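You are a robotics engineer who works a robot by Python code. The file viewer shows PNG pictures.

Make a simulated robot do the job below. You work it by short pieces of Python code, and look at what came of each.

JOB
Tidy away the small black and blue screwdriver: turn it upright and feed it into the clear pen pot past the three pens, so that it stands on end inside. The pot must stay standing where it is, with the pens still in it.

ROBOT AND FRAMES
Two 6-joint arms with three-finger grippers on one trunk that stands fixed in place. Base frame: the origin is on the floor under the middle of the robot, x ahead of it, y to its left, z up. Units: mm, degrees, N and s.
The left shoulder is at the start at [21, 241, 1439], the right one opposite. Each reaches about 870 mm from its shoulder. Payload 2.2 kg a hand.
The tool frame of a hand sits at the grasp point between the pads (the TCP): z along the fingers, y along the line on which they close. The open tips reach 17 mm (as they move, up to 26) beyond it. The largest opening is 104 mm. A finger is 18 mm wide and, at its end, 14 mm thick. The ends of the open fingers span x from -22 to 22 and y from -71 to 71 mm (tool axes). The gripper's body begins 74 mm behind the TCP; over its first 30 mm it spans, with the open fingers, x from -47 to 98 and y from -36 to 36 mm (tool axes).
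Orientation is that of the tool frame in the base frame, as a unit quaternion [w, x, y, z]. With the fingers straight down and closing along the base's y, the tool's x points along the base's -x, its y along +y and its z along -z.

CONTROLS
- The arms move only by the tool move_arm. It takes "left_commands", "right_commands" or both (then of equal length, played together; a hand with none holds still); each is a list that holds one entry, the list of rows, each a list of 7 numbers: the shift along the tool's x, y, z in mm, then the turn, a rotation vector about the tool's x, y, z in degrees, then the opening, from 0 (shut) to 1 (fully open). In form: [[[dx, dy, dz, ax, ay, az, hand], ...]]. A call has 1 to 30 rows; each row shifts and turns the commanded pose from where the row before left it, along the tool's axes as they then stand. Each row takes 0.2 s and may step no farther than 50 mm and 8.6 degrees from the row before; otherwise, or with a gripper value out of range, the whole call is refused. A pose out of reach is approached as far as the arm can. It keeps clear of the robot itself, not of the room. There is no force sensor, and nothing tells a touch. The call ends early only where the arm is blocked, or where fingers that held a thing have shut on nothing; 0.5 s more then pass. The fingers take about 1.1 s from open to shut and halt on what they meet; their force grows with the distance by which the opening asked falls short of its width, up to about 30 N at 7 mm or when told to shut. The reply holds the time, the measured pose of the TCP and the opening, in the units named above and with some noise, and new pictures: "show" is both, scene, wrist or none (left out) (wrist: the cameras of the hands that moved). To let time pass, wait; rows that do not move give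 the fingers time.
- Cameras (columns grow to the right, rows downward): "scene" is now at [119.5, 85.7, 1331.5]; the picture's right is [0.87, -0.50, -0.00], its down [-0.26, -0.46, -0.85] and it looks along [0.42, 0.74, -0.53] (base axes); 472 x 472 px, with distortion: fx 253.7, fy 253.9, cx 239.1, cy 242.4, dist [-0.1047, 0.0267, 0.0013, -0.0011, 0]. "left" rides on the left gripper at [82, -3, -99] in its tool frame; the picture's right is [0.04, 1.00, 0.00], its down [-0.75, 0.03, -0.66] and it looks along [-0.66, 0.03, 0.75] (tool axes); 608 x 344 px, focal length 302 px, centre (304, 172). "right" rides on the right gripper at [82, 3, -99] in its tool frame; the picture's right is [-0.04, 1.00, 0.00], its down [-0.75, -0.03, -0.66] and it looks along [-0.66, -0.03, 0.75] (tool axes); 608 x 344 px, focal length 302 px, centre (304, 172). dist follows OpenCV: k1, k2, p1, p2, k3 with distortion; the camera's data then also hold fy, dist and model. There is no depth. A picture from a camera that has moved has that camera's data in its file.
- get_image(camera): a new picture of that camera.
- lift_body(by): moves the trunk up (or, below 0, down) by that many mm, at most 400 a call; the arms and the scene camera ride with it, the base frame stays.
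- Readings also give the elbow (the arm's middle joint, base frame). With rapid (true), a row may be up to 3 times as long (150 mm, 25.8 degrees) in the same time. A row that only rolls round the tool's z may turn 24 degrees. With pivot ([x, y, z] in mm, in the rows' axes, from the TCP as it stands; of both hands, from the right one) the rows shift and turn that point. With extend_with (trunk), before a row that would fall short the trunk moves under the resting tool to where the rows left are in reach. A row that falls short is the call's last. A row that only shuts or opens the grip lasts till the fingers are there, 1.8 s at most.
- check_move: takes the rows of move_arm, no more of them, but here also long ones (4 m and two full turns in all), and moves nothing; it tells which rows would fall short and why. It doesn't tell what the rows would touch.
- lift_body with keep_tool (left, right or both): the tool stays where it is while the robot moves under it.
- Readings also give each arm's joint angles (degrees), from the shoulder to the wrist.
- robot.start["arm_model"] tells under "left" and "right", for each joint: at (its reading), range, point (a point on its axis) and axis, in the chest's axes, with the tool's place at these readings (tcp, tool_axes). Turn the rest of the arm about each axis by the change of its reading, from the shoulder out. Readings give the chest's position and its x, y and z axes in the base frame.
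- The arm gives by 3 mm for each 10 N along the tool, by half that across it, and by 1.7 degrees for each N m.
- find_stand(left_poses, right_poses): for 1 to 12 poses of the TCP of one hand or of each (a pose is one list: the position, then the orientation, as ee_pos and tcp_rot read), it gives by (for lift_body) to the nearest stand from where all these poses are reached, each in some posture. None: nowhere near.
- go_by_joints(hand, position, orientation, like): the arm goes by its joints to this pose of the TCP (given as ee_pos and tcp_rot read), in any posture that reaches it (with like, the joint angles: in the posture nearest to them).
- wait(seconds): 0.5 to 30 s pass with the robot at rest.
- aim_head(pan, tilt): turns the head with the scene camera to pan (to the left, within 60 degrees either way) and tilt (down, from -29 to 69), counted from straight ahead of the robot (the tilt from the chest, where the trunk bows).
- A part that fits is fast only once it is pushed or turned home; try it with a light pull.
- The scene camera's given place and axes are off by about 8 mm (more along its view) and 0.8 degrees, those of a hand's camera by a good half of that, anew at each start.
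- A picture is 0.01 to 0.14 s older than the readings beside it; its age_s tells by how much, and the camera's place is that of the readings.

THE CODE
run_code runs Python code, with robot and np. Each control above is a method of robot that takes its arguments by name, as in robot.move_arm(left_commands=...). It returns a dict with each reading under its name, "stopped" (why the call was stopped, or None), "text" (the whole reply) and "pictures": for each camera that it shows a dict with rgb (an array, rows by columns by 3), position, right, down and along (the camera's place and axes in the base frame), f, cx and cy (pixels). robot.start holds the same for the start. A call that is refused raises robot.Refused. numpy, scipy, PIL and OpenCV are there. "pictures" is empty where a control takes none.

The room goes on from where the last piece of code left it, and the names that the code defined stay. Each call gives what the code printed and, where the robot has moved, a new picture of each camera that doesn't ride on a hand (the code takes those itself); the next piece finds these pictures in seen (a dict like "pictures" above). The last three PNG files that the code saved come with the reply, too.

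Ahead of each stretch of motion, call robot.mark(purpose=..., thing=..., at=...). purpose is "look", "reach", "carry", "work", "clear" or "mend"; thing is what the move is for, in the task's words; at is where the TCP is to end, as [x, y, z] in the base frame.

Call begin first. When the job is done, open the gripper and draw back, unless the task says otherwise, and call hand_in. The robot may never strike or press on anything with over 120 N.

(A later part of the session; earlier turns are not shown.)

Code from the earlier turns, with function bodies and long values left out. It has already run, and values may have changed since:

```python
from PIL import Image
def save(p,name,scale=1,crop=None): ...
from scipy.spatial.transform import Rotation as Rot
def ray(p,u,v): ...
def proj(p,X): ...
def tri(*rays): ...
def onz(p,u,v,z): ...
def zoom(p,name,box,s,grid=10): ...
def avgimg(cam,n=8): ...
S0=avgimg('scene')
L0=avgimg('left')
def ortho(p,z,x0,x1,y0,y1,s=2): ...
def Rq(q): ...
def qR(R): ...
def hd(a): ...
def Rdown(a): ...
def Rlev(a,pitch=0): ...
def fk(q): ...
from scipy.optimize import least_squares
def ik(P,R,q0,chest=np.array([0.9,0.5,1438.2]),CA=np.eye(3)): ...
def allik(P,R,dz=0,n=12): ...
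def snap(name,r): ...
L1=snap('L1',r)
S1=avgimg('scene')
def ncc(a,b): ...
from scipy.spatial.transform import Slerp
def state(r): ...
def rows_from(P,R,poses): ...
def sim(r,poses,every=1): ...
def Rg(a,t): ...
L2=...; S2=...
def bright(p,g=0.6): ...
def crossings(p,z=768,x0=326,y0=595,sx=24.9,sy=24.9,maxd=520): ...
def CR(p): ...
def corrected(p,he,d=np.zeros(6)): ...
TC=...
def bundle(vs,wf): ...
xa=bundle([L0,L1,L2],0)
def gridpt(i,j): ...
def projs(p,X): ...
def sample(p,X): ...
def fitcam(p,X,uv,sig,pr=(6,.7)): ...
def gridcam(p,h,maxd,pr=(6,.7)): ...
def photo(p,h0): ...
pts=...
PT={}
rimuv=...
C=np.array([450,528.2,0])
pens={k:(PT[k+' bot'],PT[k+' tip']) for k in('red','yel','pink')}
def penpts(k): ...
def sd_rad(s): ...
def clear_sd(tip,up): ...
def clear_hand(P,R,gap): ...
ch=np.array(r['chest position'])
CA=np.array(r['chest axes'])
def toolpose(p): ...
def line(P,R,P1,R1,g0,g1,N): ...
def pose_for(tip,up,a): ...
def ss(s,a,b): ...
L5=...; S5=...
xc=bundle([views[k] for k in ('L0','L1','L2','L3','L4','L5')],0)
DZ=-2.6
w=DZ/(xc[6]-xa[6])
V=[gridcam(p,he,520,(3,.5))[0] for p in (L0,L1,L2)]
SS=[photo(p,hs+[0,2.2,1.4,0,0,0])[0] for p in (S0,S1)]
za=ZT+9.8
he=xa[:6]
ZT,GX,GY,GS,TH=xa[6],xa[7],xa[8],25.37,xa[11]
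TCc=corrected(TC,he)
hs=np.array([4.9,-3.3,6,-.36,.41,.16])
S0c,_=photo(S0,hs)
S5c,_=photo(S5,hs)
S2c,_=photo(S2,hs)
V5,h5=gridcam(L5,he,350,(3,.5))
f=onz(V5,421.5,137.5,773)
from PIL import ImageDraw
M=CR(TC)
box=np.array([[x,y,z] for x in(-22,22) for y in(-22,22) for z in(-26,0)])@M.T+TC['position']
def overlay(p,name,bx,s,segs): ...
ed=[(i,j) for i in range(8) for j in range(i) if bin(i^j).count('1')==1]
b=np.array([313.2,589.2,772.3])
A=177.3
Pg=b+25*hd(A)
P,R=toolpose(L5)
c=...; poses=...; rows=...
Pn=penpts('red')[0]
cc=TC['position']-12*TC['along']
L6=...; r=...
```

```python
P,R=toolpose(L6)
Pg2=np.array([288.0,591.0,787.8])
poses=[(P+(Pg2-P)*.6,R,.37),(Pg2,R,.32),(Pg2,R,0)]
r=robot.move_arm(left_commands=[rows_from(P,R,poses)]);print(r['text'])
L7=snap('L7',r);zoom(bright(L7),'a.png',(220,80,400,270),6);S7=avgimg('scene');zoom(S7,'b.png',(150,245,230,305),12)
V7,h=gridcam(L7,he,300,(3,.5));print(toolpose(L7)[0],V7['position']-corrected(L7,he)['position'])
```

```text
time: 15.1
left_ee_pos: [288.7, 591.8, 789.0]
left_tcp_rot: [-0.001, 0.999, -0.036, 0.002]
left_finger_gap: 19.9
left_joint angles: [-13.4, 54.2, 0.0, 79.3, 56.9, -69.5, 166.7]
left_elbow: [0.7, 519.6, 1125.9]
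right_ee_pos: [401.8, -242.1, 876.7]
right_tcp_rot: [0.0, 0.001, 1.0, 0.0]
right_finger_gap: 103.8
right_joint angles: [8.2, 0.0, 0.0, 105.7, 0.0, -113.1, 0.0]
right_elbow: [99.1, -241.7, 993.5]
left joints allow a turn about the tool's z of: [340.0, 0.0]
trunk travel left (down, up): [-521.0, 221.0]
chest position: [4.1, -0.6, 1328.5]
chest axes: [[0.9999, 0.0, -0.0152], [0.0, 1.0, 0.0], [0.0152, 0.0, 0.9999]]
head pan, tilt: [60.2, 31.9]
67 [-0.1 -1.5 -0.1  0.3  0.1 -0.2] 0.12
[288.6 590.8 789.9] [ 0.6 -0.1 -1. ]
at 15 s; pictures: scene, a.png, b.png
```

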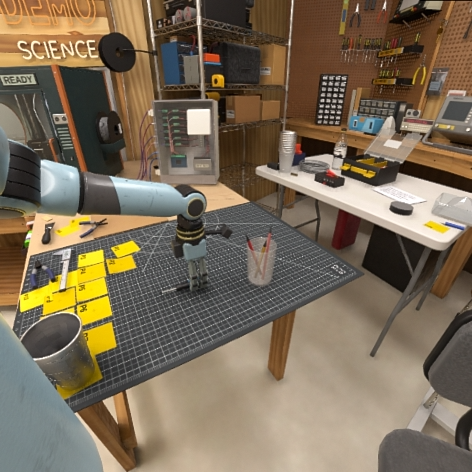

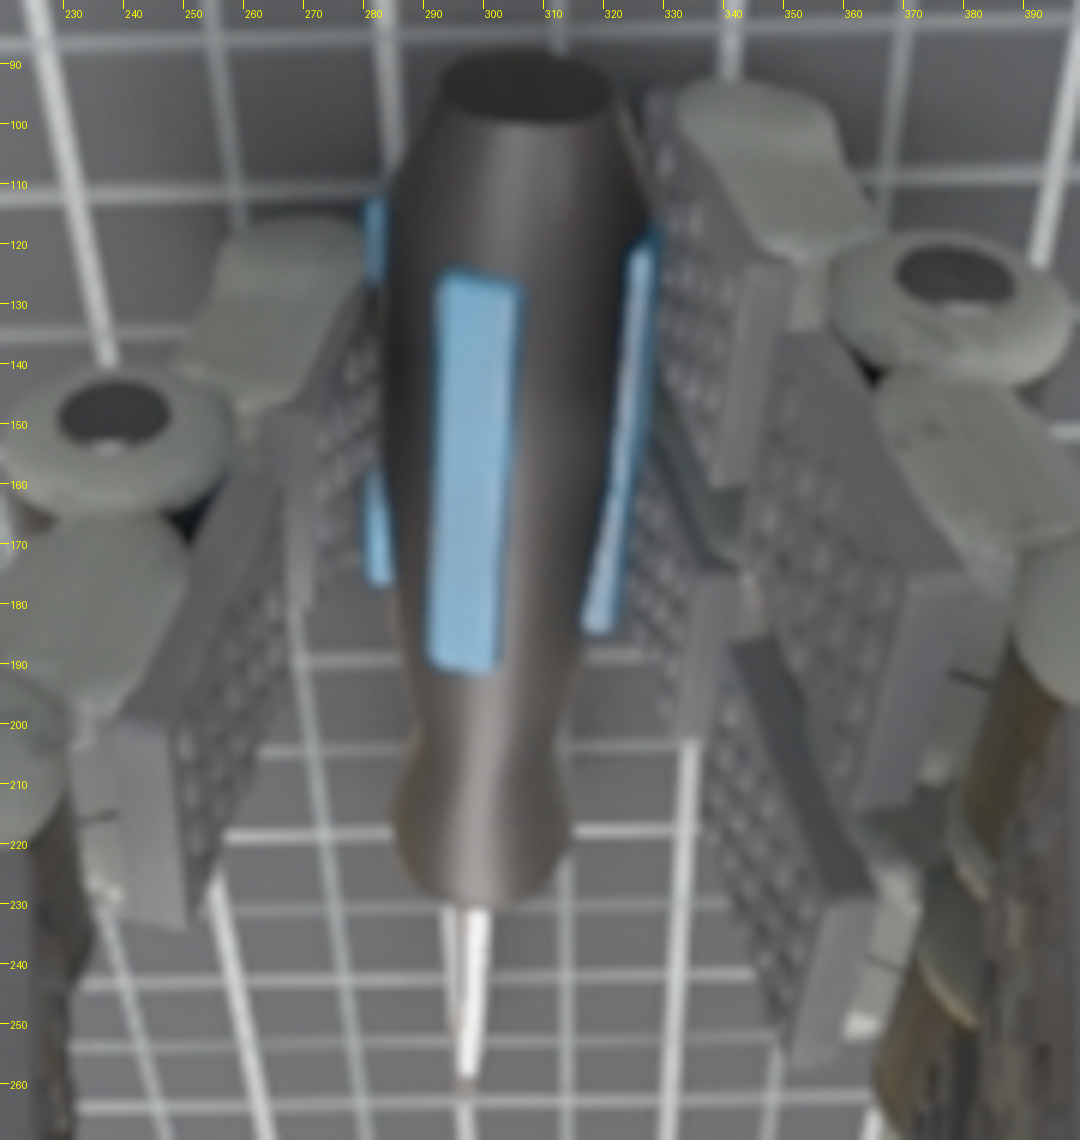

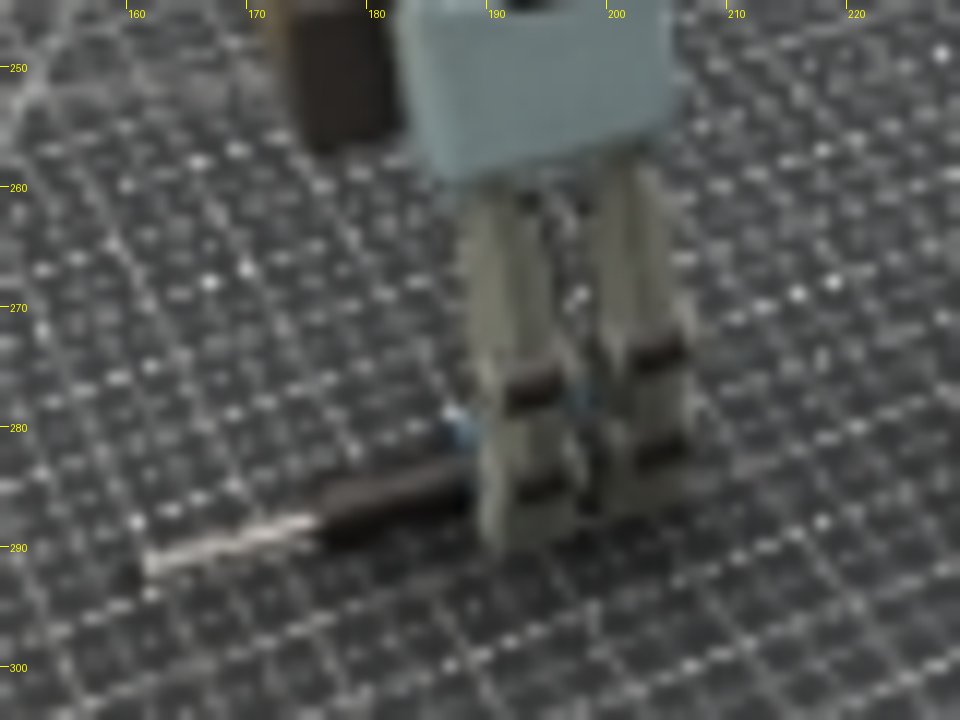

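```python
P,R=toolpose(L7);P=P+[0,0,-.8]
def inhand(ub,ut):
    o,d1=ray(TCc,*ub);_,d2=ray(TCc,*ut);return o,d1,d2
bT=R.T@(onz(V7,307,94,772.3)-P);tT=R.T@(onz(V7,297,262,773)-P);print(bT,tT,np.linalg.norm(bT-tT))
upT=(bT-tT)/np.linalg.norm(bT-tT);tT=bT-125*upT
tipF=np.array([454.5,544.5,796.])
for a,upv in [(-46,[.045,.035,1]),(-50,[.045,.035,1]),(-50,[.07,.005,1])]:
    up=np.array(upv)/np.linalg.norm(upv);Pf,Rf=pose_for(tipF,up,a);print(a,Pf,clear_sd(tipF,up),clear_sd(tipF-31*up,up),clear_hand(Pf,Rf,20),clear_hand(Pf,Rf,27))
    for dz in (-60,-80,-100,-120): print('  ',dz,ik(Pf,Rf,[10,50,0,50,140,-90,80],ch+[0,0,dz],CA))
    print('   hover',ik(Pf+[0,0,100],Rf,[10,50,0,50,140,-90,80],ch,CA))
up=np.array([.05,.03,1]);up/=np.linalg.norm(up);Pf,Rf=pose_for(tipF,up,-49);Ph=Pf+[0,0,104]
N=30;sweep=[]
Rf0=Rlev(-49,0);dRf=Rot.from_matrix(Rf0.T@Rf).as_rotvec();dR0=Rot.from_matrix(Rg(176,0).T@R).as_rotvec()
for i in range(1,N+1):
    s=i/N;ez=.3*min(s/.8,1)+.7*ss(s,0,.85);e=ss(s,.15,1);er=ss(s,.13,.95);ey=.4*min(s/.8,1)+.6*ss(s,0,.8)
    Rn=Rg(176-45*ey,-90*er)@Rot.from_rotvec(dR0*(1-er)+dRf*er).as_matrix()
    sweep.append((P+(Ph-P)*np.array([e,ss(s,.5,1),ez])+[0,14*np.sin(np.pi*s)**2,0],Rn,0))
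sim(r,sweep,2)
for p,Rn,_ in sweep[::2]:
    tip=p+Rn@tT;c=clear_sd(tip,Rn@upT);print(tip,round(np.linalg.norm(tip[:2]-C[:2])),c['red'],c['pink'],clear_hand(p,Rn,19))
rows=rows_from(P,R,sweep);c=robot.check_move(left_commands=[rows])['text'];print(c)
if 'would fall short' not in c:
    robot.mark(purpose='carry',thing='small black and blue screwdriver',at=[float(v) for v in Ph])
    r=robot.move_arm(left_commands=[rows[:5]]);print(r['text'][:220],r['stopped'])
    L8=snap('L8',r);zoom(bright(L8),'a.png',(220,80,400,270),6);S8=avgimg('scene');zoom(S8,'b.png',(150,235,230,295),12)
```

```text
[26.  -0.1 16.8] [-95.8  -0.7  16. ] 121.77893403909925
-46 [447.2 559.7 894.8] {'red': 5.2, 'yel': 19.6, 'pink': 6.9, 'wall': 3.9} {'red': 1.5, 'yel': 12.1, 'pink': 4.9, 'wall': 3.9} {'red': -2.2, 'yel': 19.8, 'pink': 8.1, 'rim': -0.5} {'red': -4.3, 'yel': 16.6, 'pink': 8.2, 'rim': -0.2}
   -60 (array([ 25. ,  46.1,   0. ,  17.9, 135.1, -96.2,  64.9]), np.float64(9.494536747616119e-13))
   -80 (array([ 15.6,  48.8,   0. ,  32.8, 142.8, -89.5,  70.1]), np.float64(8.511952438129455e-12))
   -100 (array([ 10.6,  51.5,   0. ,  40.9, 147.3, -85.3,  72.8]), np.float64(1.8692930097691698e-13))
   -120 (array([  6.7,  54.2,   0. ,  47.1, 151.2, -82. ,  74.6]), np.float64(2.5174296599409773e-13))
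   hover (array([ 10.6,  51.5,   0. ,  40.9, 147.3, -85.3,  72.8]), np.float64(1.8692930097691698e-13))
-50 [448.  560.5 894.8] {'red': 5.2, 'yel': 19.6, 'pink': 6.9, 'wall': 3.9} {'red': 1.5, 'yel': 12.1, 'pink': 4.9, 'wall': 3.9} {'red': -1.0, 'yel': 19.7, 'pink': 7.2, 'rim': -0.5} {'red': -4.0, 'yel': 16.8, 'pink': 7.2, 'rim': -0.3}
   -60 (array([  31. ,   45.9,    0. ,   10.6,  128.6, -101.5,   62.8]), np.float64(9.717755403409953))
   -80 (array([  32.5,   46.8,    0. ,   10.6,  128.2, -102.7,   64.4]), np.float64(0.7139883717786404))
   -100 (array([ 19.8,  49.6,   0. ,  30.1, 139.2, -94.7,  72. ]), np.float64(3.5405386654933036e-13))
   -120 (array([ 14.6,  52.2,   0. ,  38.5, 144.1, -90.5,  75.1]), np.float64(2.0642216384272965e-12))
   hover (array([ 19.8,  49.6,   0. ,  30.1, 139.2, -94.7,  72. ]), np.float64(3.5405386654933036e-13))
-50 [450.5 557.6 895.3] {'red': 5.2, 'yel': 19.6, 'pink': 4.3, 'wall': 5.1} {'red': 1.4, 'yel': 12.0, 'pink': 3.2, 'wall': 4.6} {'red': -0.8, 'yel': 18.6, 'pink': 3.7, 'rim': 0.5} {'red': -4.0, 'yel': 15.4, 'pink': 3.7, 'rim': 0.8}
   -60 (array([  31.9,   46. ,    0. ,   10.6,  126.2, -100.7,   63.1]), np.float64(4.956490006248919))
   -80 (array([ 23.7,  48. ,   0. ,  24.3, 133.5, -96.2,  69.4]), np.float64(3.364353428502296e-13))
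   -100 (array([ 17.1,  50.6,   0. ,  35. , 139.5, -91.3,  73.7]), np.float64(4.0424619230426615e-13))
   -120 (array([ 12.8,  53.1,   0. ,  42.1, 143.6, -87.8,  76.3]), np.float64(3.811124420948742e-13))
   hover (array([ 17.1,  50.6,   0. ,  35. , 139.5, -91.3,  73.7]), np.float64(4.0424619230426615e-13))
0 [288.6 590.9 792.4] [-14.  55.  80.  57. -70. 166.] 0.0
2 [288.6 592.1 802.6] [-15.  57.  81.  59. -70. 165.] 0.0
4 [288.8 594.3 816.9] [-17.  60.  83.  62. -69. 163.] 0.0
6 [292.9 597.  834.6] [-22.  66.  86.  69. -62. 161.] 0.0
8 [301.7 599.9 854.7] [-31.  75.  88.  81. -49. 156.] 0.0
10 [314.4 602.4 876.4] [-46.  90.  87. 112. -28. 137.] 4.7
12 [330.  604.2 898.8] [-47.  90.  82. 140. -28. 106.] 13.1
14 [347.5 604.8 921.1] [-46.  89.  77. 164. -35.  80.] 10.4
16 [366.1 602.7 942.5] [-38.  83.  73. 164. -46.  74.] 0.9
18 [384.8 597.  962. ] [-20.  71.  65. 152. -60.  77.] 0.0
20 [402.7 589.  978.9] [ -7.  64.  56. 147. -72.  76.] 0.0
22 [418.8 580.  992.3] [  3.  58.  47. 144. -82.  75.] 0.0
24 [432.3 571.3 998.7] [ 10.  54.  41. 143. -88.  74.] 0.0
26 [442.2 564.4 998.9] [ 15.  52.  36. 143. -91.  73.] 0.0
28 [447.6 560.4 998.9] [ 16.  51.  35. 142. -91.  73.] 0.0
29 [448.3 559.8 998.9] [ 16.  51.  35. 142. -91.  73.] 0.0
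[190.1 600.3 776.3] 270 133.6 143.6 {'red': 27.5, 'yel': 62.6, 'pink': 87.7, 'rim': 31.9}
[190.6 605.8 786.5] 271 130.4 144.6 {'red': 29.1, 'yel': 64.1, 'pink': 91.6, 'rim': 33.5}
[191.9 613.7 800. ] 272 125.9 146.8 {'red': 31.9, 'yel': 67.4, 'pink': 97.6, 'rim': 41.1}
[198.7 622.7 811.8] 268 116.1 146.0 {'red': 35.8, 'yel': 74.0, 'pink': 104.7, 'rim': 58.1}
[212.5 631.5 821.7] 259 101.0 141.2 {'red': 53.2, 'yel': 87.2, 'pink': 116.0, 'rim': 83.6}
[233.  638.5 830.3] 243 82.7 133.6 {'red': 81.5, 'yel': 108.8, 'pink': 132.1, 'rim': 88.3}
[259.4 642.  838.5] 222 66.4 124.0 {'red': 70.7, 'yel': 107.2, 'pink': 128.6, 'rim': 73.8}
[290.3 640.9 847.1] 195 55.9 114.2 {'red': 54.1, 'yel': 99.1, 'pink': 117.4, 'rim': 70.6}
[323.4 633.1 857. ] 164 54.5 107.6 {'red': 51.9, 'yel': 95.7, 'pink': 108.8, 'rim': 76.1}
[356.2 618.6 868.4] 130 53.2 100.3 {'red': 50.1, 'yel': 95.2, 'pink': 98.2, 'rim': 73.5}
[386.5 599.9 880.6] 96 43.2 88.2 {'red': 48.3, 'yel': 87.0, 'pink': 88.7, 'rim': 80.1}
[412.5 580.2 892.2] 64 34.6 70.4 {'red': 59.4, 'yel': 81.8, 'pink': 85.9, 'rim': 93.1}
[433.1 562.7 898.8] 38 23.7 49.5 {'red': 70.0, 'yel': 79.6, 'pink': 83.4, 'rim': 103.1}
[447.4 550.4 899.7] 22 27.9 32.6 {'red': 70.4, 'yel': 77.0, 'pink': 79.7, 'rim': 103.6}
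[453.8 545.  900. ] 17 32.7 25.7 {'red': 70.7, 'yel': 76.1, 'pink': 78.2, 'rim': 101.9}
left hand would fall short: row 11, 12, 13, 14 (row 11: the arm can't take that pose from this posture; short by 7.0 mm and 3.0 degrees; another posture of the arm reaches the last pose; with extend_with the robot looks for a place from which the rows are in reach)
at 15 s; pictures: scene
```

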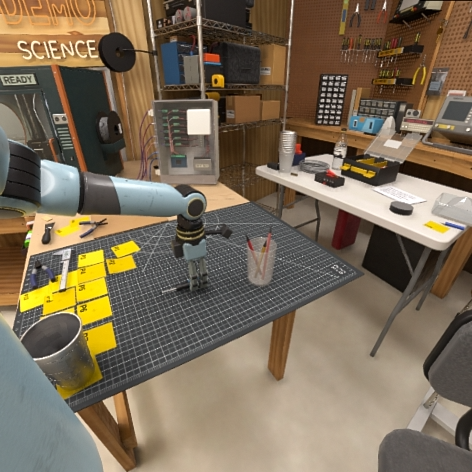

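```python
sweep=[]
for i in range(1,N+1):
    s=i/N;ez=.3*min(s/.8,1)+.7*ss(s,0,.87);e=ss(s,.13,1);er=ss(s,.15,.95);ey=ss(s,-.03,.45)
    Rn=Rg(176-48*ey+3*ss(s,.5,1),-90*er)@Rot.from_rotvec(dR0*(1-er)+dRf*er).as_matrix()
    sweep.append((P+(Ph-P)*np.array([e,ss(s,.5,1),ez])+[0,18*np.sin(np.pi*s)**2,0],Rn,0))
sim(r,sweep,2)
print([round(np.linalg.norm(Pn-(p+Rn@cc),axis=1).min()) for p,Rn,_ in sweep])
print([(round(np.linalg.norm((p+Rn@tT-C)[:2])),round((p+Rn@tT)[2])) for p,Rn,_ in sweep])
print(min(min(clear_hand(p,Rn,20).values()) for p,Rn,_ in sweep),min(clear_sd(p+Rn@tT,Rn@upT)['red'] for p,Rn,_ in sweep))
rows=rows_from(P,R,sweep);c=robot.check_move(left_commands=[rows])['text'];print(c)
if 'would fall short' not in c:
    robot.mark(purpose='carry',thing='small black and blue screwdriver',at=[float(v) for v in Ph])
    r=robot.move_arm(left_commands=[rows[:5]]);print(r['text'][:220],r['stopped'])
    L8=snap('L8',r);zoom(bright(L8),'a.png',(220,80,400,270),6);S8=avgimg('scene');zoom(S8,'b.png',(150,235,230,295),12)
```

```text
0 [288.6 591.  792.4] [-14.  55.  80.  57. -70. 165.] 0.0
2 [288.6 592.5 802.3] [-15.  57.  81.  59. -70. 159.] 0.0
4 [289.4 595.3 816.3] [-16.  59.  83.  62. -69. 152.] 0.0
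6 [294.8 598.8 833.5] [-19.  64.  84.  68. -66. 142.] 0.0
8 [304.5 602.5 853. ] [-23.  70.  84.  80. -59. 129.] 0.0
10 [317.6 605.8 874.2] [-25.  74.  80.  96. -55. 113.] 0.0
12 [333.3 608.  896.2] [-23.  75.  75. 111. -57.  98.] 0.0
14 [350.7 608.8 918.2] [-18.  72.  68. 121. -62.  88.] 0.0
16 [368.9 606.5 939.4] [-10.  68.  60. 127. -70.  82.] 0.0
18 [387.1 600.4 959.1] [ -3.  64.  53. 132. -77.  79.] 0.0
20 [404.4 591.7 976.4] [  4.  60.  47. 136. -83.  77.] 0.0
22 [420.  581.8 990.6] [  9.  57.  42. 139. -87.  75.] 0.0
24 [433.  572.3 998.1] [ 12.  54.  39. 141. -90.  74.] 0.0
26 [442.5 564.8 998.9] [ 16.  52.  35. 142. -92.  73.] 0.0
28 [447.6 560.4 998.9] [ 16.  51.  35. 142. -91.  73.] 0.0
29 [448.3 559.8 998.9] [ 16.  51.  35. 142. -91.  73.] 0.0
[56, 53, 50, 48, 48, 52, 60, 71, 84, 98, 113, 128, 143, 158, 173, 186, 198, 207, 215, 221, 225, 227, 228, 227, 224, 220, 216, 214, 212, 212]
[(270, 776), (271, 781), (272, 786), (273, 793), (273, 800), (271, 807), (268, 813), (263, 818), (257, 823), (250, 827), (241, 831), (232, 835), (221, 839), (210, 842), (197, 846), (183, 851), (167, 855), (151, 861), (134, 866), (116, 872), (99, 878), (82, 885), (66, 891), (52, 896), (39, 898), (30, 899), (23, 900), (19, 900), (17, 900), (17, 900)]
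28.2 24.7
every row is in reach
time: 16.6
left_ee_pos: [289.9, 596.8, 815.2]
left_tcp_rot: [-0.001, 0.982, -0.19, 0.001]
left_finger_gap: 19.9
left_joint angles: [-16.1, 59.5, 0.0, 82.8, 61.6, -69.3, 151.6]
left_elbow: [2.9, 536.4, 1152.1]
right_ee_po None
at 17 s; pictures: scene, a.png, b.png
```

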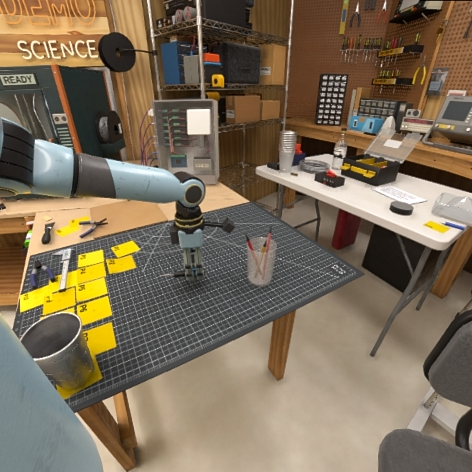

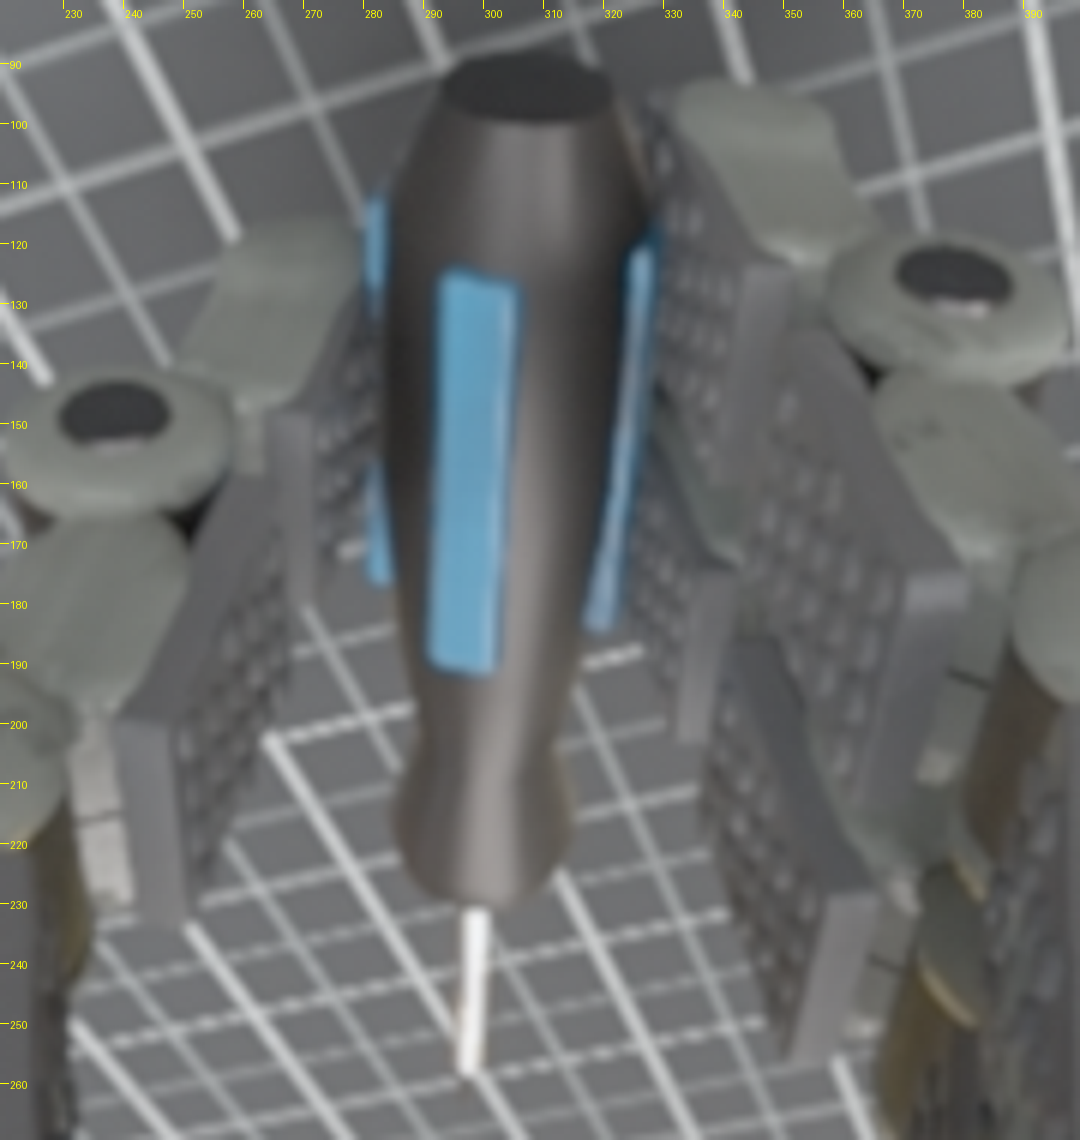

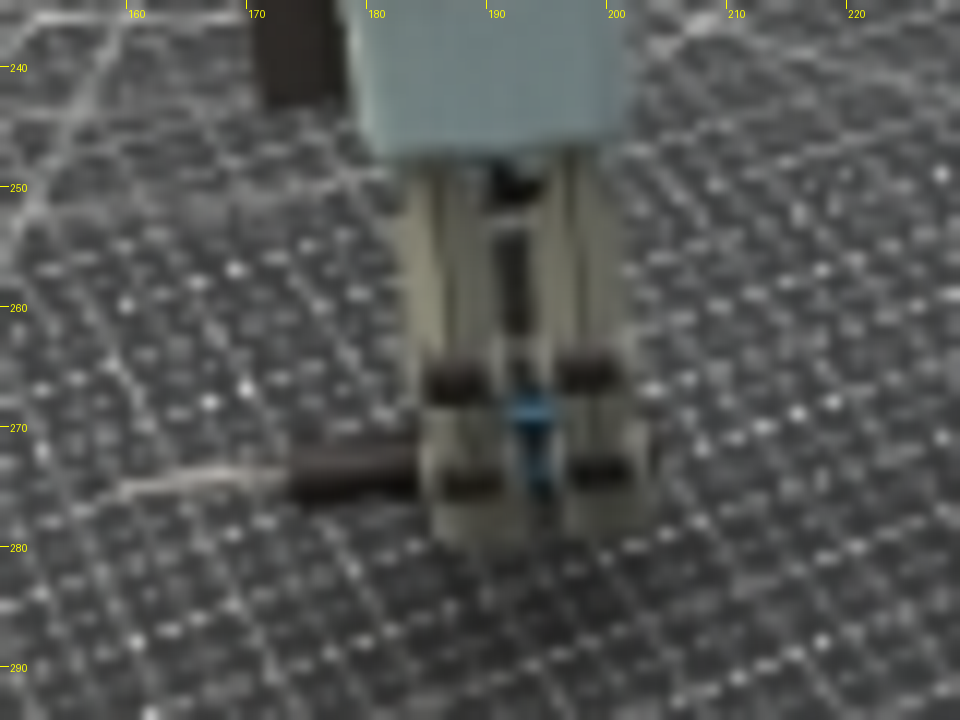

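```python
r=robot.move_arm(left_commands=[rows[5:]]);print(r['text'])
L9=snap('L9',r);S9=avgimg('scene');save(bright(L9,.8),'l.png',2);zoom(bright(L9),'a.png',(220,150,400,330),6);zoom(S9,'b.png',(210,165,300,295),8)
print(toolpose(L9)[0],Ph)
```

```text
time: 21.7
left_ee_pos: [446.7, 558.7, 998.0]
left_tcp_rot: [0.309, 0.655, -0.276, 0.632]
left_finger_gap: 19.9
left_joint angles: [14.6, 51.0, 0.0, 37.1, 142.9, -90.0, 73.1]
left_elbow: [104.0, 506.2, 1125.3]
right_ee_pos: [402.0, -241.9, 876.7]
right_tcp_rot: [0.0, 0.001, 1.0, 0.0]
right_finger_gap: 103.8
right_joint angles: [8.2, 0.0, 0.0, 105.7, 0.0, -113.1, 0.0]
right_elbow: [99.1, -241.7, 993.5]
left joints allow a turn about the tool's z of: [240.0, -90.0]
trunk travel left (down, up): [-521.0, 221.0]
chest position: [4.2, -0.3, 1328.5]
chest axes: [[0.9999, 0.0, -0.0153], [0.0, 1.0, -0.0002], [0.0153, 0.0002, 0.9999]]
head pan, tilt: [60.2, 31.9]
[446.8 558.6 998.9] [448.3 559.8 998.9]
at 22 s; pictures: scene, l.png, a.png, b.png
```

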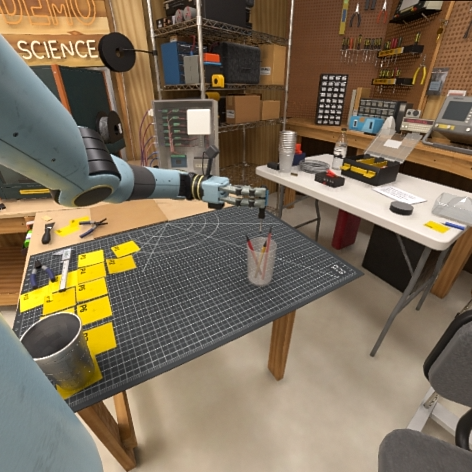

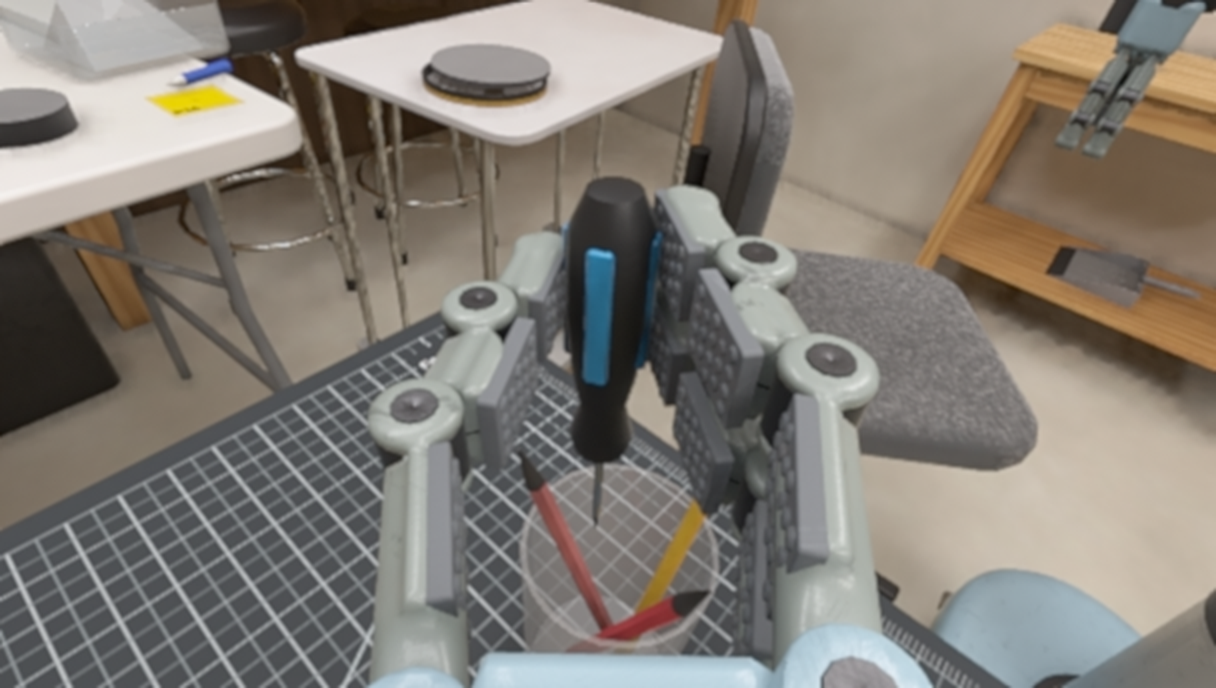

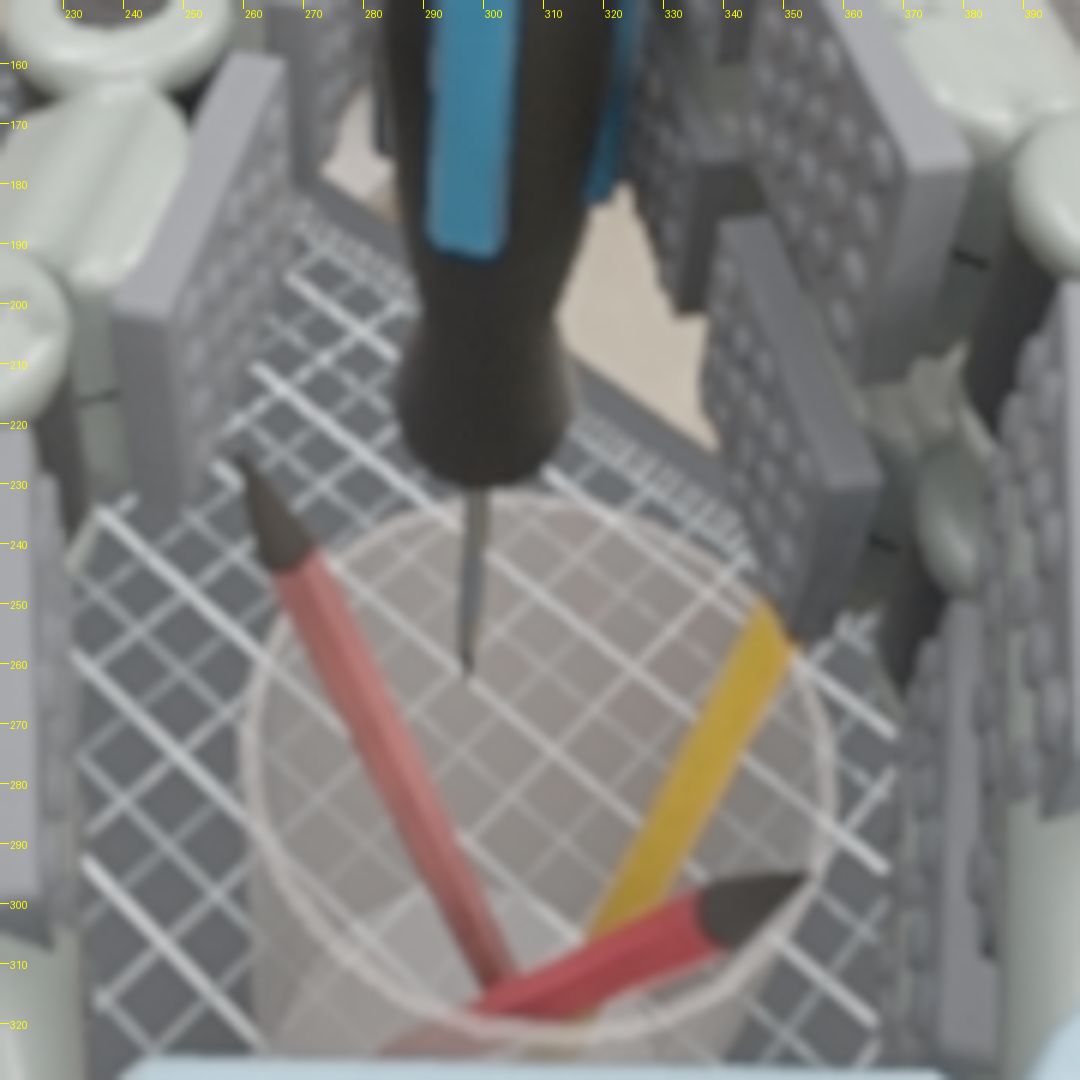

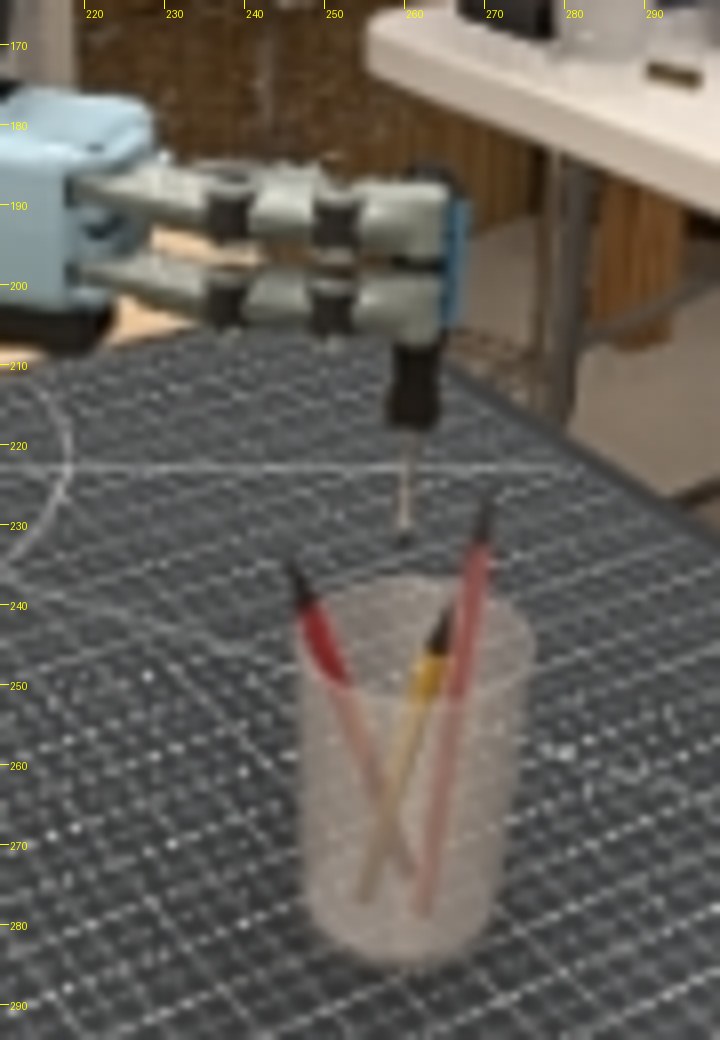

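```python
V9,h9=gridcam(L9,he,480,(3,.5));S9c,_=photo(S9,hs)
V=[corrected(p,he,xa[12+6*k:18+6*k]) for k,p in enumerate([L0,L1,L2])]
print('cam shift',V9['position']-corrected(L9,he)['position'])
P,R=toolpose(L9)
tip9,e=tri(ray(V9,297.3,262.5),ray(S9c,259.9,232.8));print('tip',tip9,e,P+R@tT)
b9,e=tri(ray(V9,307,94),ray(S9c,263.5,186));print('butt',b9,e,P+R@bT)
for k,a,b_,c_ in [('red tip',(414,188),(245.6,234.3),(355,295.5)),('red base',(407.5,180.5),(247.8,240),(338.5,302.5)),('pink tip',(400,232),(270.3,226.5),(259,225)),('pink base',(395,219.5),(269.5,232.3),(268.5,241.5))]:
    PT[k],e=tri(ray(V[0],*a),ray(S9c,*b_),ray(V9,*c_));print(k,PT[k],e)
rim9=[(260.5,275),(264,258),(275,243.5),(290,234.5),(308,232),(325,235.5),(340,244),(354,264),(357.5,280),(355,294),(345,309),(330,319),(312,322),(296,319.5),(278,308),(265,291)]
rimS=[(260.9,236.8),(276,245),(259,251.5),(252,238.5)]
def frim(x):
    rp=np.array([onz(V[0],*a,x[3]) for a in rimuv]+[onz(V9,*a,x[3]) for a in rim9]);return np.hypot(rp[:,0]-x[0],rp[:,1]-x[1])-x[2]
s=least_squares(frim,[450,528,36,872]);print('rim',s.x,s.fun)
for k in ('red','pink'):
    print(k,projs(V9,np.array([pens[k][0]+(pens[k][1]-pens[k][0])*t for t in (0,.25,.5,.75,1)])))
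```

```text
20 [0.1 0.3 1.1 0.2 0.2 0. ] 0.06
6360 -15.3 -15.3 [ 4.82 -3.29  5.95 -0.36  0.41  0.16]
cam shift [ 0.1 -0.7 -1.4]
tip [453.6 542.1 898.1] [0.5, 0.5] [452.8 544.  899.9]
butt [ 459.8  544.4 1020.8] [0.7, 0.7] [ 459.2  546.7 1024.7]
red tip [409.8 539.7 908. ] [0.1, 0.1, 0.0]
red base [417.1 540.2 888.5] [0.8, 0.7, 0.3]
pink tip [488.6 544.3 906.5] [0.3, 1.0, 1.3]
pink base [482.9 540.5 891.2] [0.6, 0.8, 0.4]
rim [450.2 528.   36.9 872. ] [ 0.1 -1.   0.1 -0.   0.1 -0.3  0.3  0.   0.  -0.6 -0.7 -0.2  0.4  0.2
 -0.   0.4  0.5  0.5  0.5 -0.3 -0.1 -0.1 -0.1  0.3  0.3  0.4 -0.4 -0.2]
red [[288.1 325. ]
 [299.  320.1]
 [312.5 314. ]
 [329.7 306.3]
 [352.5 296.1]]
pink [[306.4 318.4]
 [297.6 301.3]
 [287.2 281.2]
 [274.9 257.2]
 [260.  228.1]]
at 22 s; pictures: none, as the robot has not moved
```

```python
pens={k:(PT[k+' bot'],PT[k+' tip']) for k in('red','yel','pink')};C=np.array([450.2,528,0])
for nm,uv,x in [('dist kn',(378,126),23),('dist kn out',(398,130),22),('mid kn',(415,179),23),('mid kn out',(439,187),22),('tip out',(358,100),22)]:
    o,d=ray(TCc,*uv);print(nm,o+d*(x-o[0])/d[0])
u9=(b9-tip9)/np.linalg.norm(b9-tip9);off=np.array([.5,-1.7,-1.8])
sh=np.array([3,4.7,0])
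for dz in (-30,-60,-92,-100):
    print(dz,clear_sd(tip9+sh+[0,0,dz],u9),clear_hand(P+off+sh+[0,0,dz],R,20))
print(clear_sd(tip9+sh+[0,0,-133],u9))
robot.mark(purpose='carry',thing='small black and blue screwdriver',at=[float(v) for v in P+sh+[0,0,-100]])
r=robot.move_arm(left_commands=[rows_from(P,R,line(P,R,P+sh+[0,0,-3],R,0,0,2))]);print(r['left_ee_pos'],r['stopped'])
r=robot.lift_body(by=-86);print(r['text'])
L10=snap('L10',r);S10=avgimg('scene');save(bright(L10,.8),'l.png',2);zoom(bright(L10),'a.png',(200,70,430,290),5);zoom(S10,'b.png',(210,165,300,295),8)
print(toolpose(L10)[0])
```

```text
dist kn [23.  26.2 -2.7]
dist kn out [22.  33.8 -3.3]
mid kn [ 23.   32.  -31.7]
mid kn out [ 22.   38.9 -33.8]
tip out [22.  21.8 19.3]
-30 {'red': 26.6, 'yel': 40.4, 'pink': 17.2, 'wall': 13.6} {'red': 39.4, 'yel': 51.9, 'pink': 49.0, 'rim': 71.9}
-60 {'red': 18.0, 'yel': 32.8, 'pink': 11.0, 'wall': 12.1} {'red': 14.6, 'yel': 35.3, 'pink': 22.7, 'rim': 41.9}
-92 {'red': 10.4, 'yel': 25.1, 'pink': 7.0, 'wall': 3.8} {'red': 4.6, 'yel': 24.4, 'pink': 8.4, 'rim': 9.9}
-100 {'red': 9.1, 'yel': 23.3, 'pink': 6.0, 'wall': 1.9} {'red': 2.8, 'yel': 22.4, 'pink': 7.4, 'rim': 1.9}
{'red': 6.6, 'yel': 17.1, 'pink': 4.3, 'wall': 0.2}
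[451.5, 563.2, 994.7] None
time: 24.2
left_ee_pos: [451.2, 564.0, 909.3]
left_tcp_rot: [0.31, 0.655, -0.276, 0.632]
left_finger_gap: 19.9
left_joint angles: [18.2, 50.7, 0.0, 33.6, 141.4, -92.1, 72.3]
left_elbow: [120.2, 507.0, 1046.3]
right_ee_pos: [401.9, -240.4, 791.3]
right_tcp_rot: [0.0, 0.001, 1.0, 0.0]
right_finger_gap: 103.8
right_joint angles: [8.7, -0.1, 0.0, 107.2, 0.0, -113.5, 0.0]
right_elbow: [97.8, -238.8, 907.7]
trunk travel left (down, up): [-435.0, 307.0]
chest position: [10.1, 0.4, 1242.3]
chest axes: [[0.9992, 0.0, -0.0404], [0.0, 1.0, -0.0001], [0.0404, 0.0001, 0.9992]]
head pan, tilt: [60.2, 31.9]
[451.2 563.6 909.3]
at 24 s; pictures: scene, l.png, a.png, b.png
```

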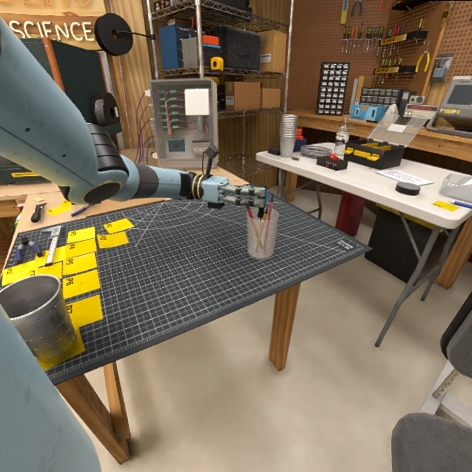

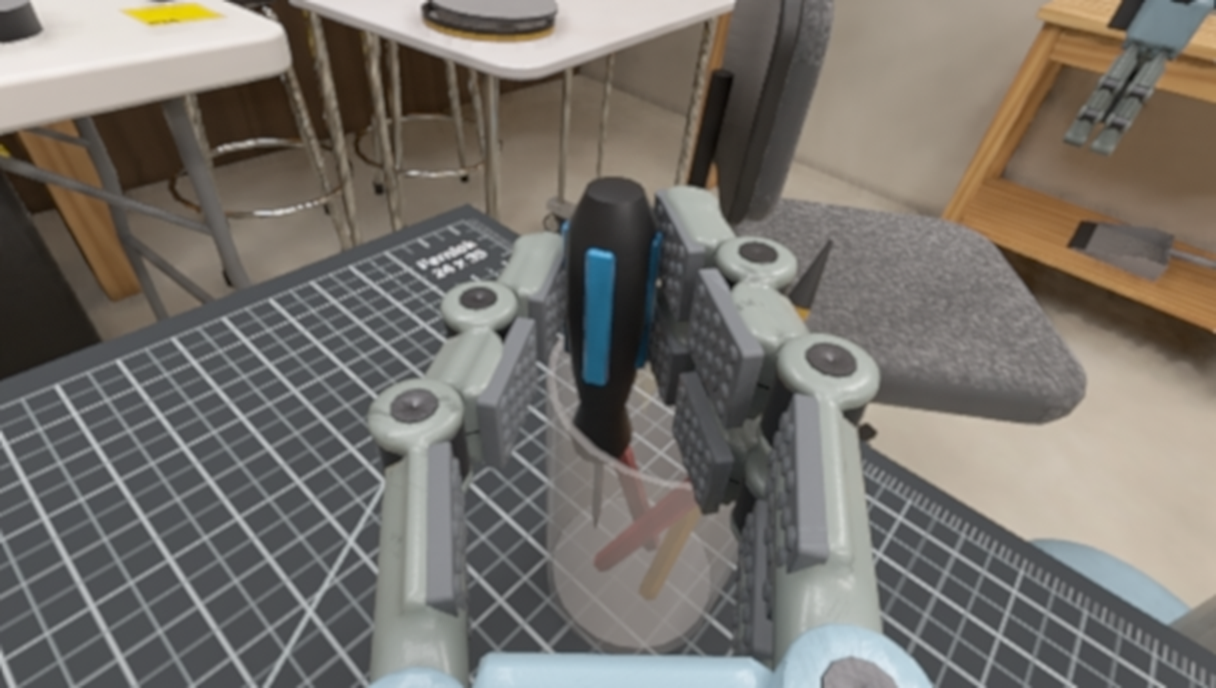

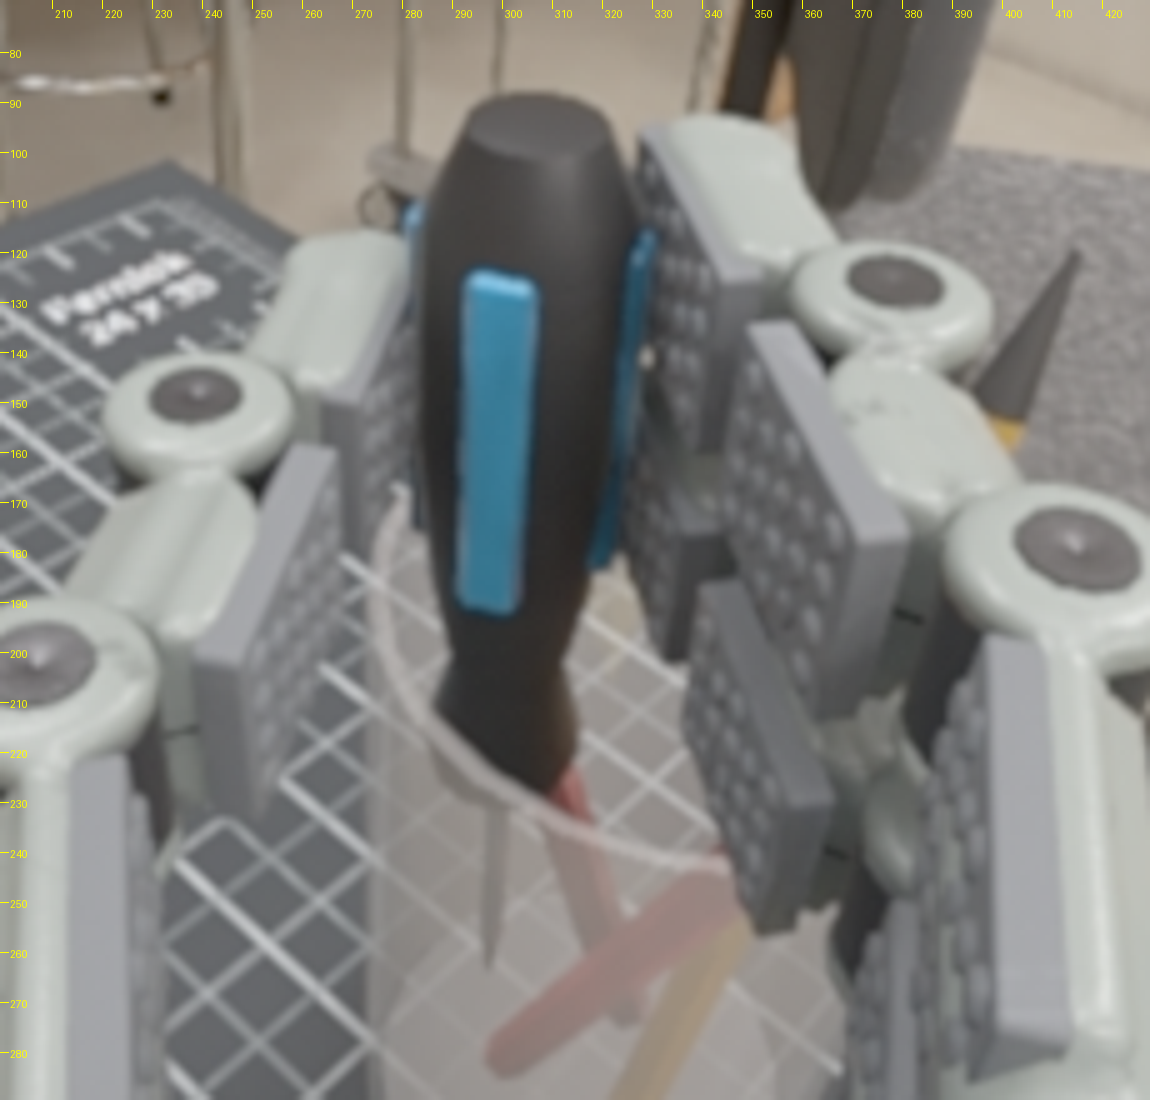

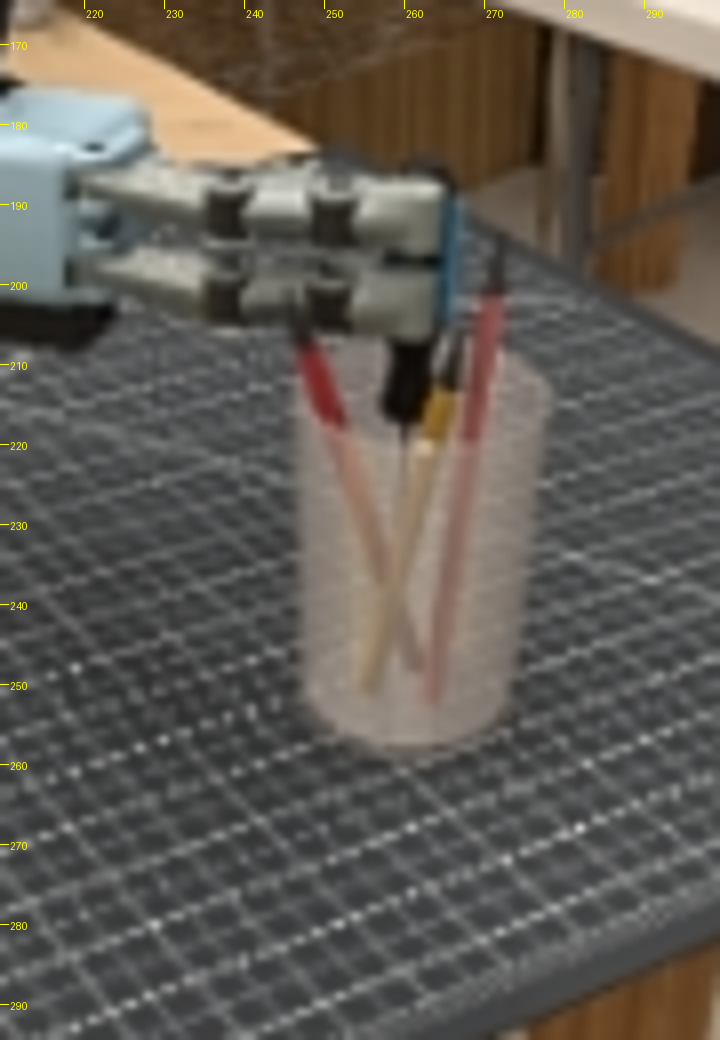

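```python
V10,h10=gridcam(L10,h9,400,(3,.5));S10c,_=photo(S10,hs)
P10,R10=toolpose(L10);print('cam shift',V10['position']-corrected(L10,he)['position'])
T=CR(V10)@CR(V9).T
tip10=V10['position']+T@(tip9-V9['position']);b10=V10['position']+T@(b9-V9['position']);u10=(b10-tip10)/np.linalg.norm(b10-tip10)
print(tip10,b10,tri(ray(V10,307,94),ray(S10c,262.8,185.6)))
Rm=CR(V10)@CR(TCc).T;Pm=V10['position']-Rm@TCc['position'];print('tool in mat frame',Pm)
print('rim r',[round(np.linalg.norm((onz(V10,*a,872)-C)[:2]),1) for a in [(275.5,188),(279,204),(289,220),(305,232),(325,239.5),(342,242.5)]])
print('yel tip',projs(V10,PT['yel tip']),'red tip',projs(V10,PT['red tip']),projs(S10c,PT['red base']))
print('red bot',tri(ray(V10,300,281),ray(S10c,262,248)))
for d in ([0,0,0],[-.5,-.7,-9],[-.5,-.7,-11]):
    print(d,clear_sd(tip10+d,u10),clear_hand(Pm+d,Rm,20))
print(robot.check_move(left_commands=[rows_from(P10,R10,line(P10,R10,P10+[-.5,-.7,-10],R10,0,0,3))])['text'])
```

```text
30 [-0.1 -0.2  0.1  0.2  0.2 -0. ] 0.07
6031 -15.0 -15.0 [ 4.87 -3.15  5.72 -0.35  0.41  0.16]
cam shift [ 0.1 -0.3 -0.5]
[458.  547.7 809.4] [464.3 549.9 932.1] (array([464.1, 550.1, 932.1]), [0.8, 0.8])
tool in mat frame [451.1 563.1 908.8]
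rim r [np.float64(36.6), np.float64(36.9), np.float64(37.7), np.float64(37.7), np.float64(37.2), np.float64(37.0)]
yel tip [411.5 124.8] red tip [416.5 191.6] [247.8 208.2]
red bot (array([460.6, 536.1, 766.1]), [0.5, 0.5])
[0, 0, 0] {'red': 12.7, 'yel': 27.5, 'pink': 6.7, 'wall': 2.6} {'red': 7.0, 'yel': 27.0, 'pink': 9.8, 'rim': 13.6}
[-0.5, -0.7, -9] {'red': 10.1, 'yel': 24.6, 'pink': 5.5, 'wall': 1.9} {'red': 4.2, 'yel': 23.9, 'pink': 7.9, 'rim': 4.6}
[-0.5, -0.7, -11] {'red': 9.8, 'yel': 24.2, 'pink': 5.3, 'wall': 1.4} {'red': 3.8, 'yel': 23.4, 'pink': 7.8, 'rim': 2.6}
every row is in reach
at 24 s; pictures: scene
```

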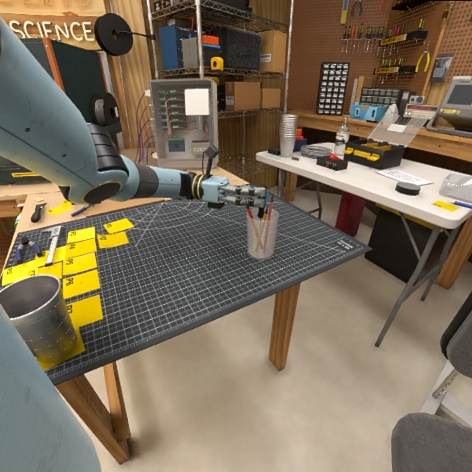

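```python
Pe=P10+[-.7,-1,-11]
robot.mark(purpose='carry',thing='small black and blue screwdriver',at=[float(v) for v in Pe])
poses=line(P10,R10,Pe,R10,0,0,3)+[(Pe,R10,g) for g in (0,.165,.165,.197,.197,.197,.235,.235)]
r=robot.move_arm(left_commands=[rows_from(P10,R10,poses)]);print(r['text'])
L11=snap('L11',r);S11=avgimg('scene');zoom(bright(L11),'a.png',(200,70,430,330),4);zoom(S11,'b.png',(210,165,300,275),9)
print(toolpose(L11)[0])
```

```text
time: 26.9
left_ee_pos: [451.3, 563.5, 897.8]
left_tcp_rot: [0.31, 0.655, -0.275, 0.632]
left_finger_gap: 24.5
left_joint angles: [21.1, 49.2, 0.0, 28.6, 138.6, -94.5, 70.4]
left_elbow: [132.0, 500.0, 1040.9]
right_ee_pos: [401.8, -240.9, 789.2]
right_tcp_rot: [0.0, 0.001, 1.0, 0.0]
right_finger_gap: 103.8
right_joint angles: [8.6, 0.0, 0.0, 107.1, 0.0, -113.4, 0.0]
right_elbow: [97.9, -240.7, 904.8]
left joints allow a turn about the tool's z of: [240.0, -100.0]
trunk travel left (down, up): [-435.0, 307.0]
chest position: [10.2, 0.5, 1242.2]
chest axes: [[0.9992, 0.0, -0.0404], [0.0, 1.0, -0.0002], [0.0404, 0.0002, 0.9992]]
head pan, tilt: [60.2, 31.9]
[451.6 563.6 897.3]
at 27 s; pictures: scene, a.png, b.png
```

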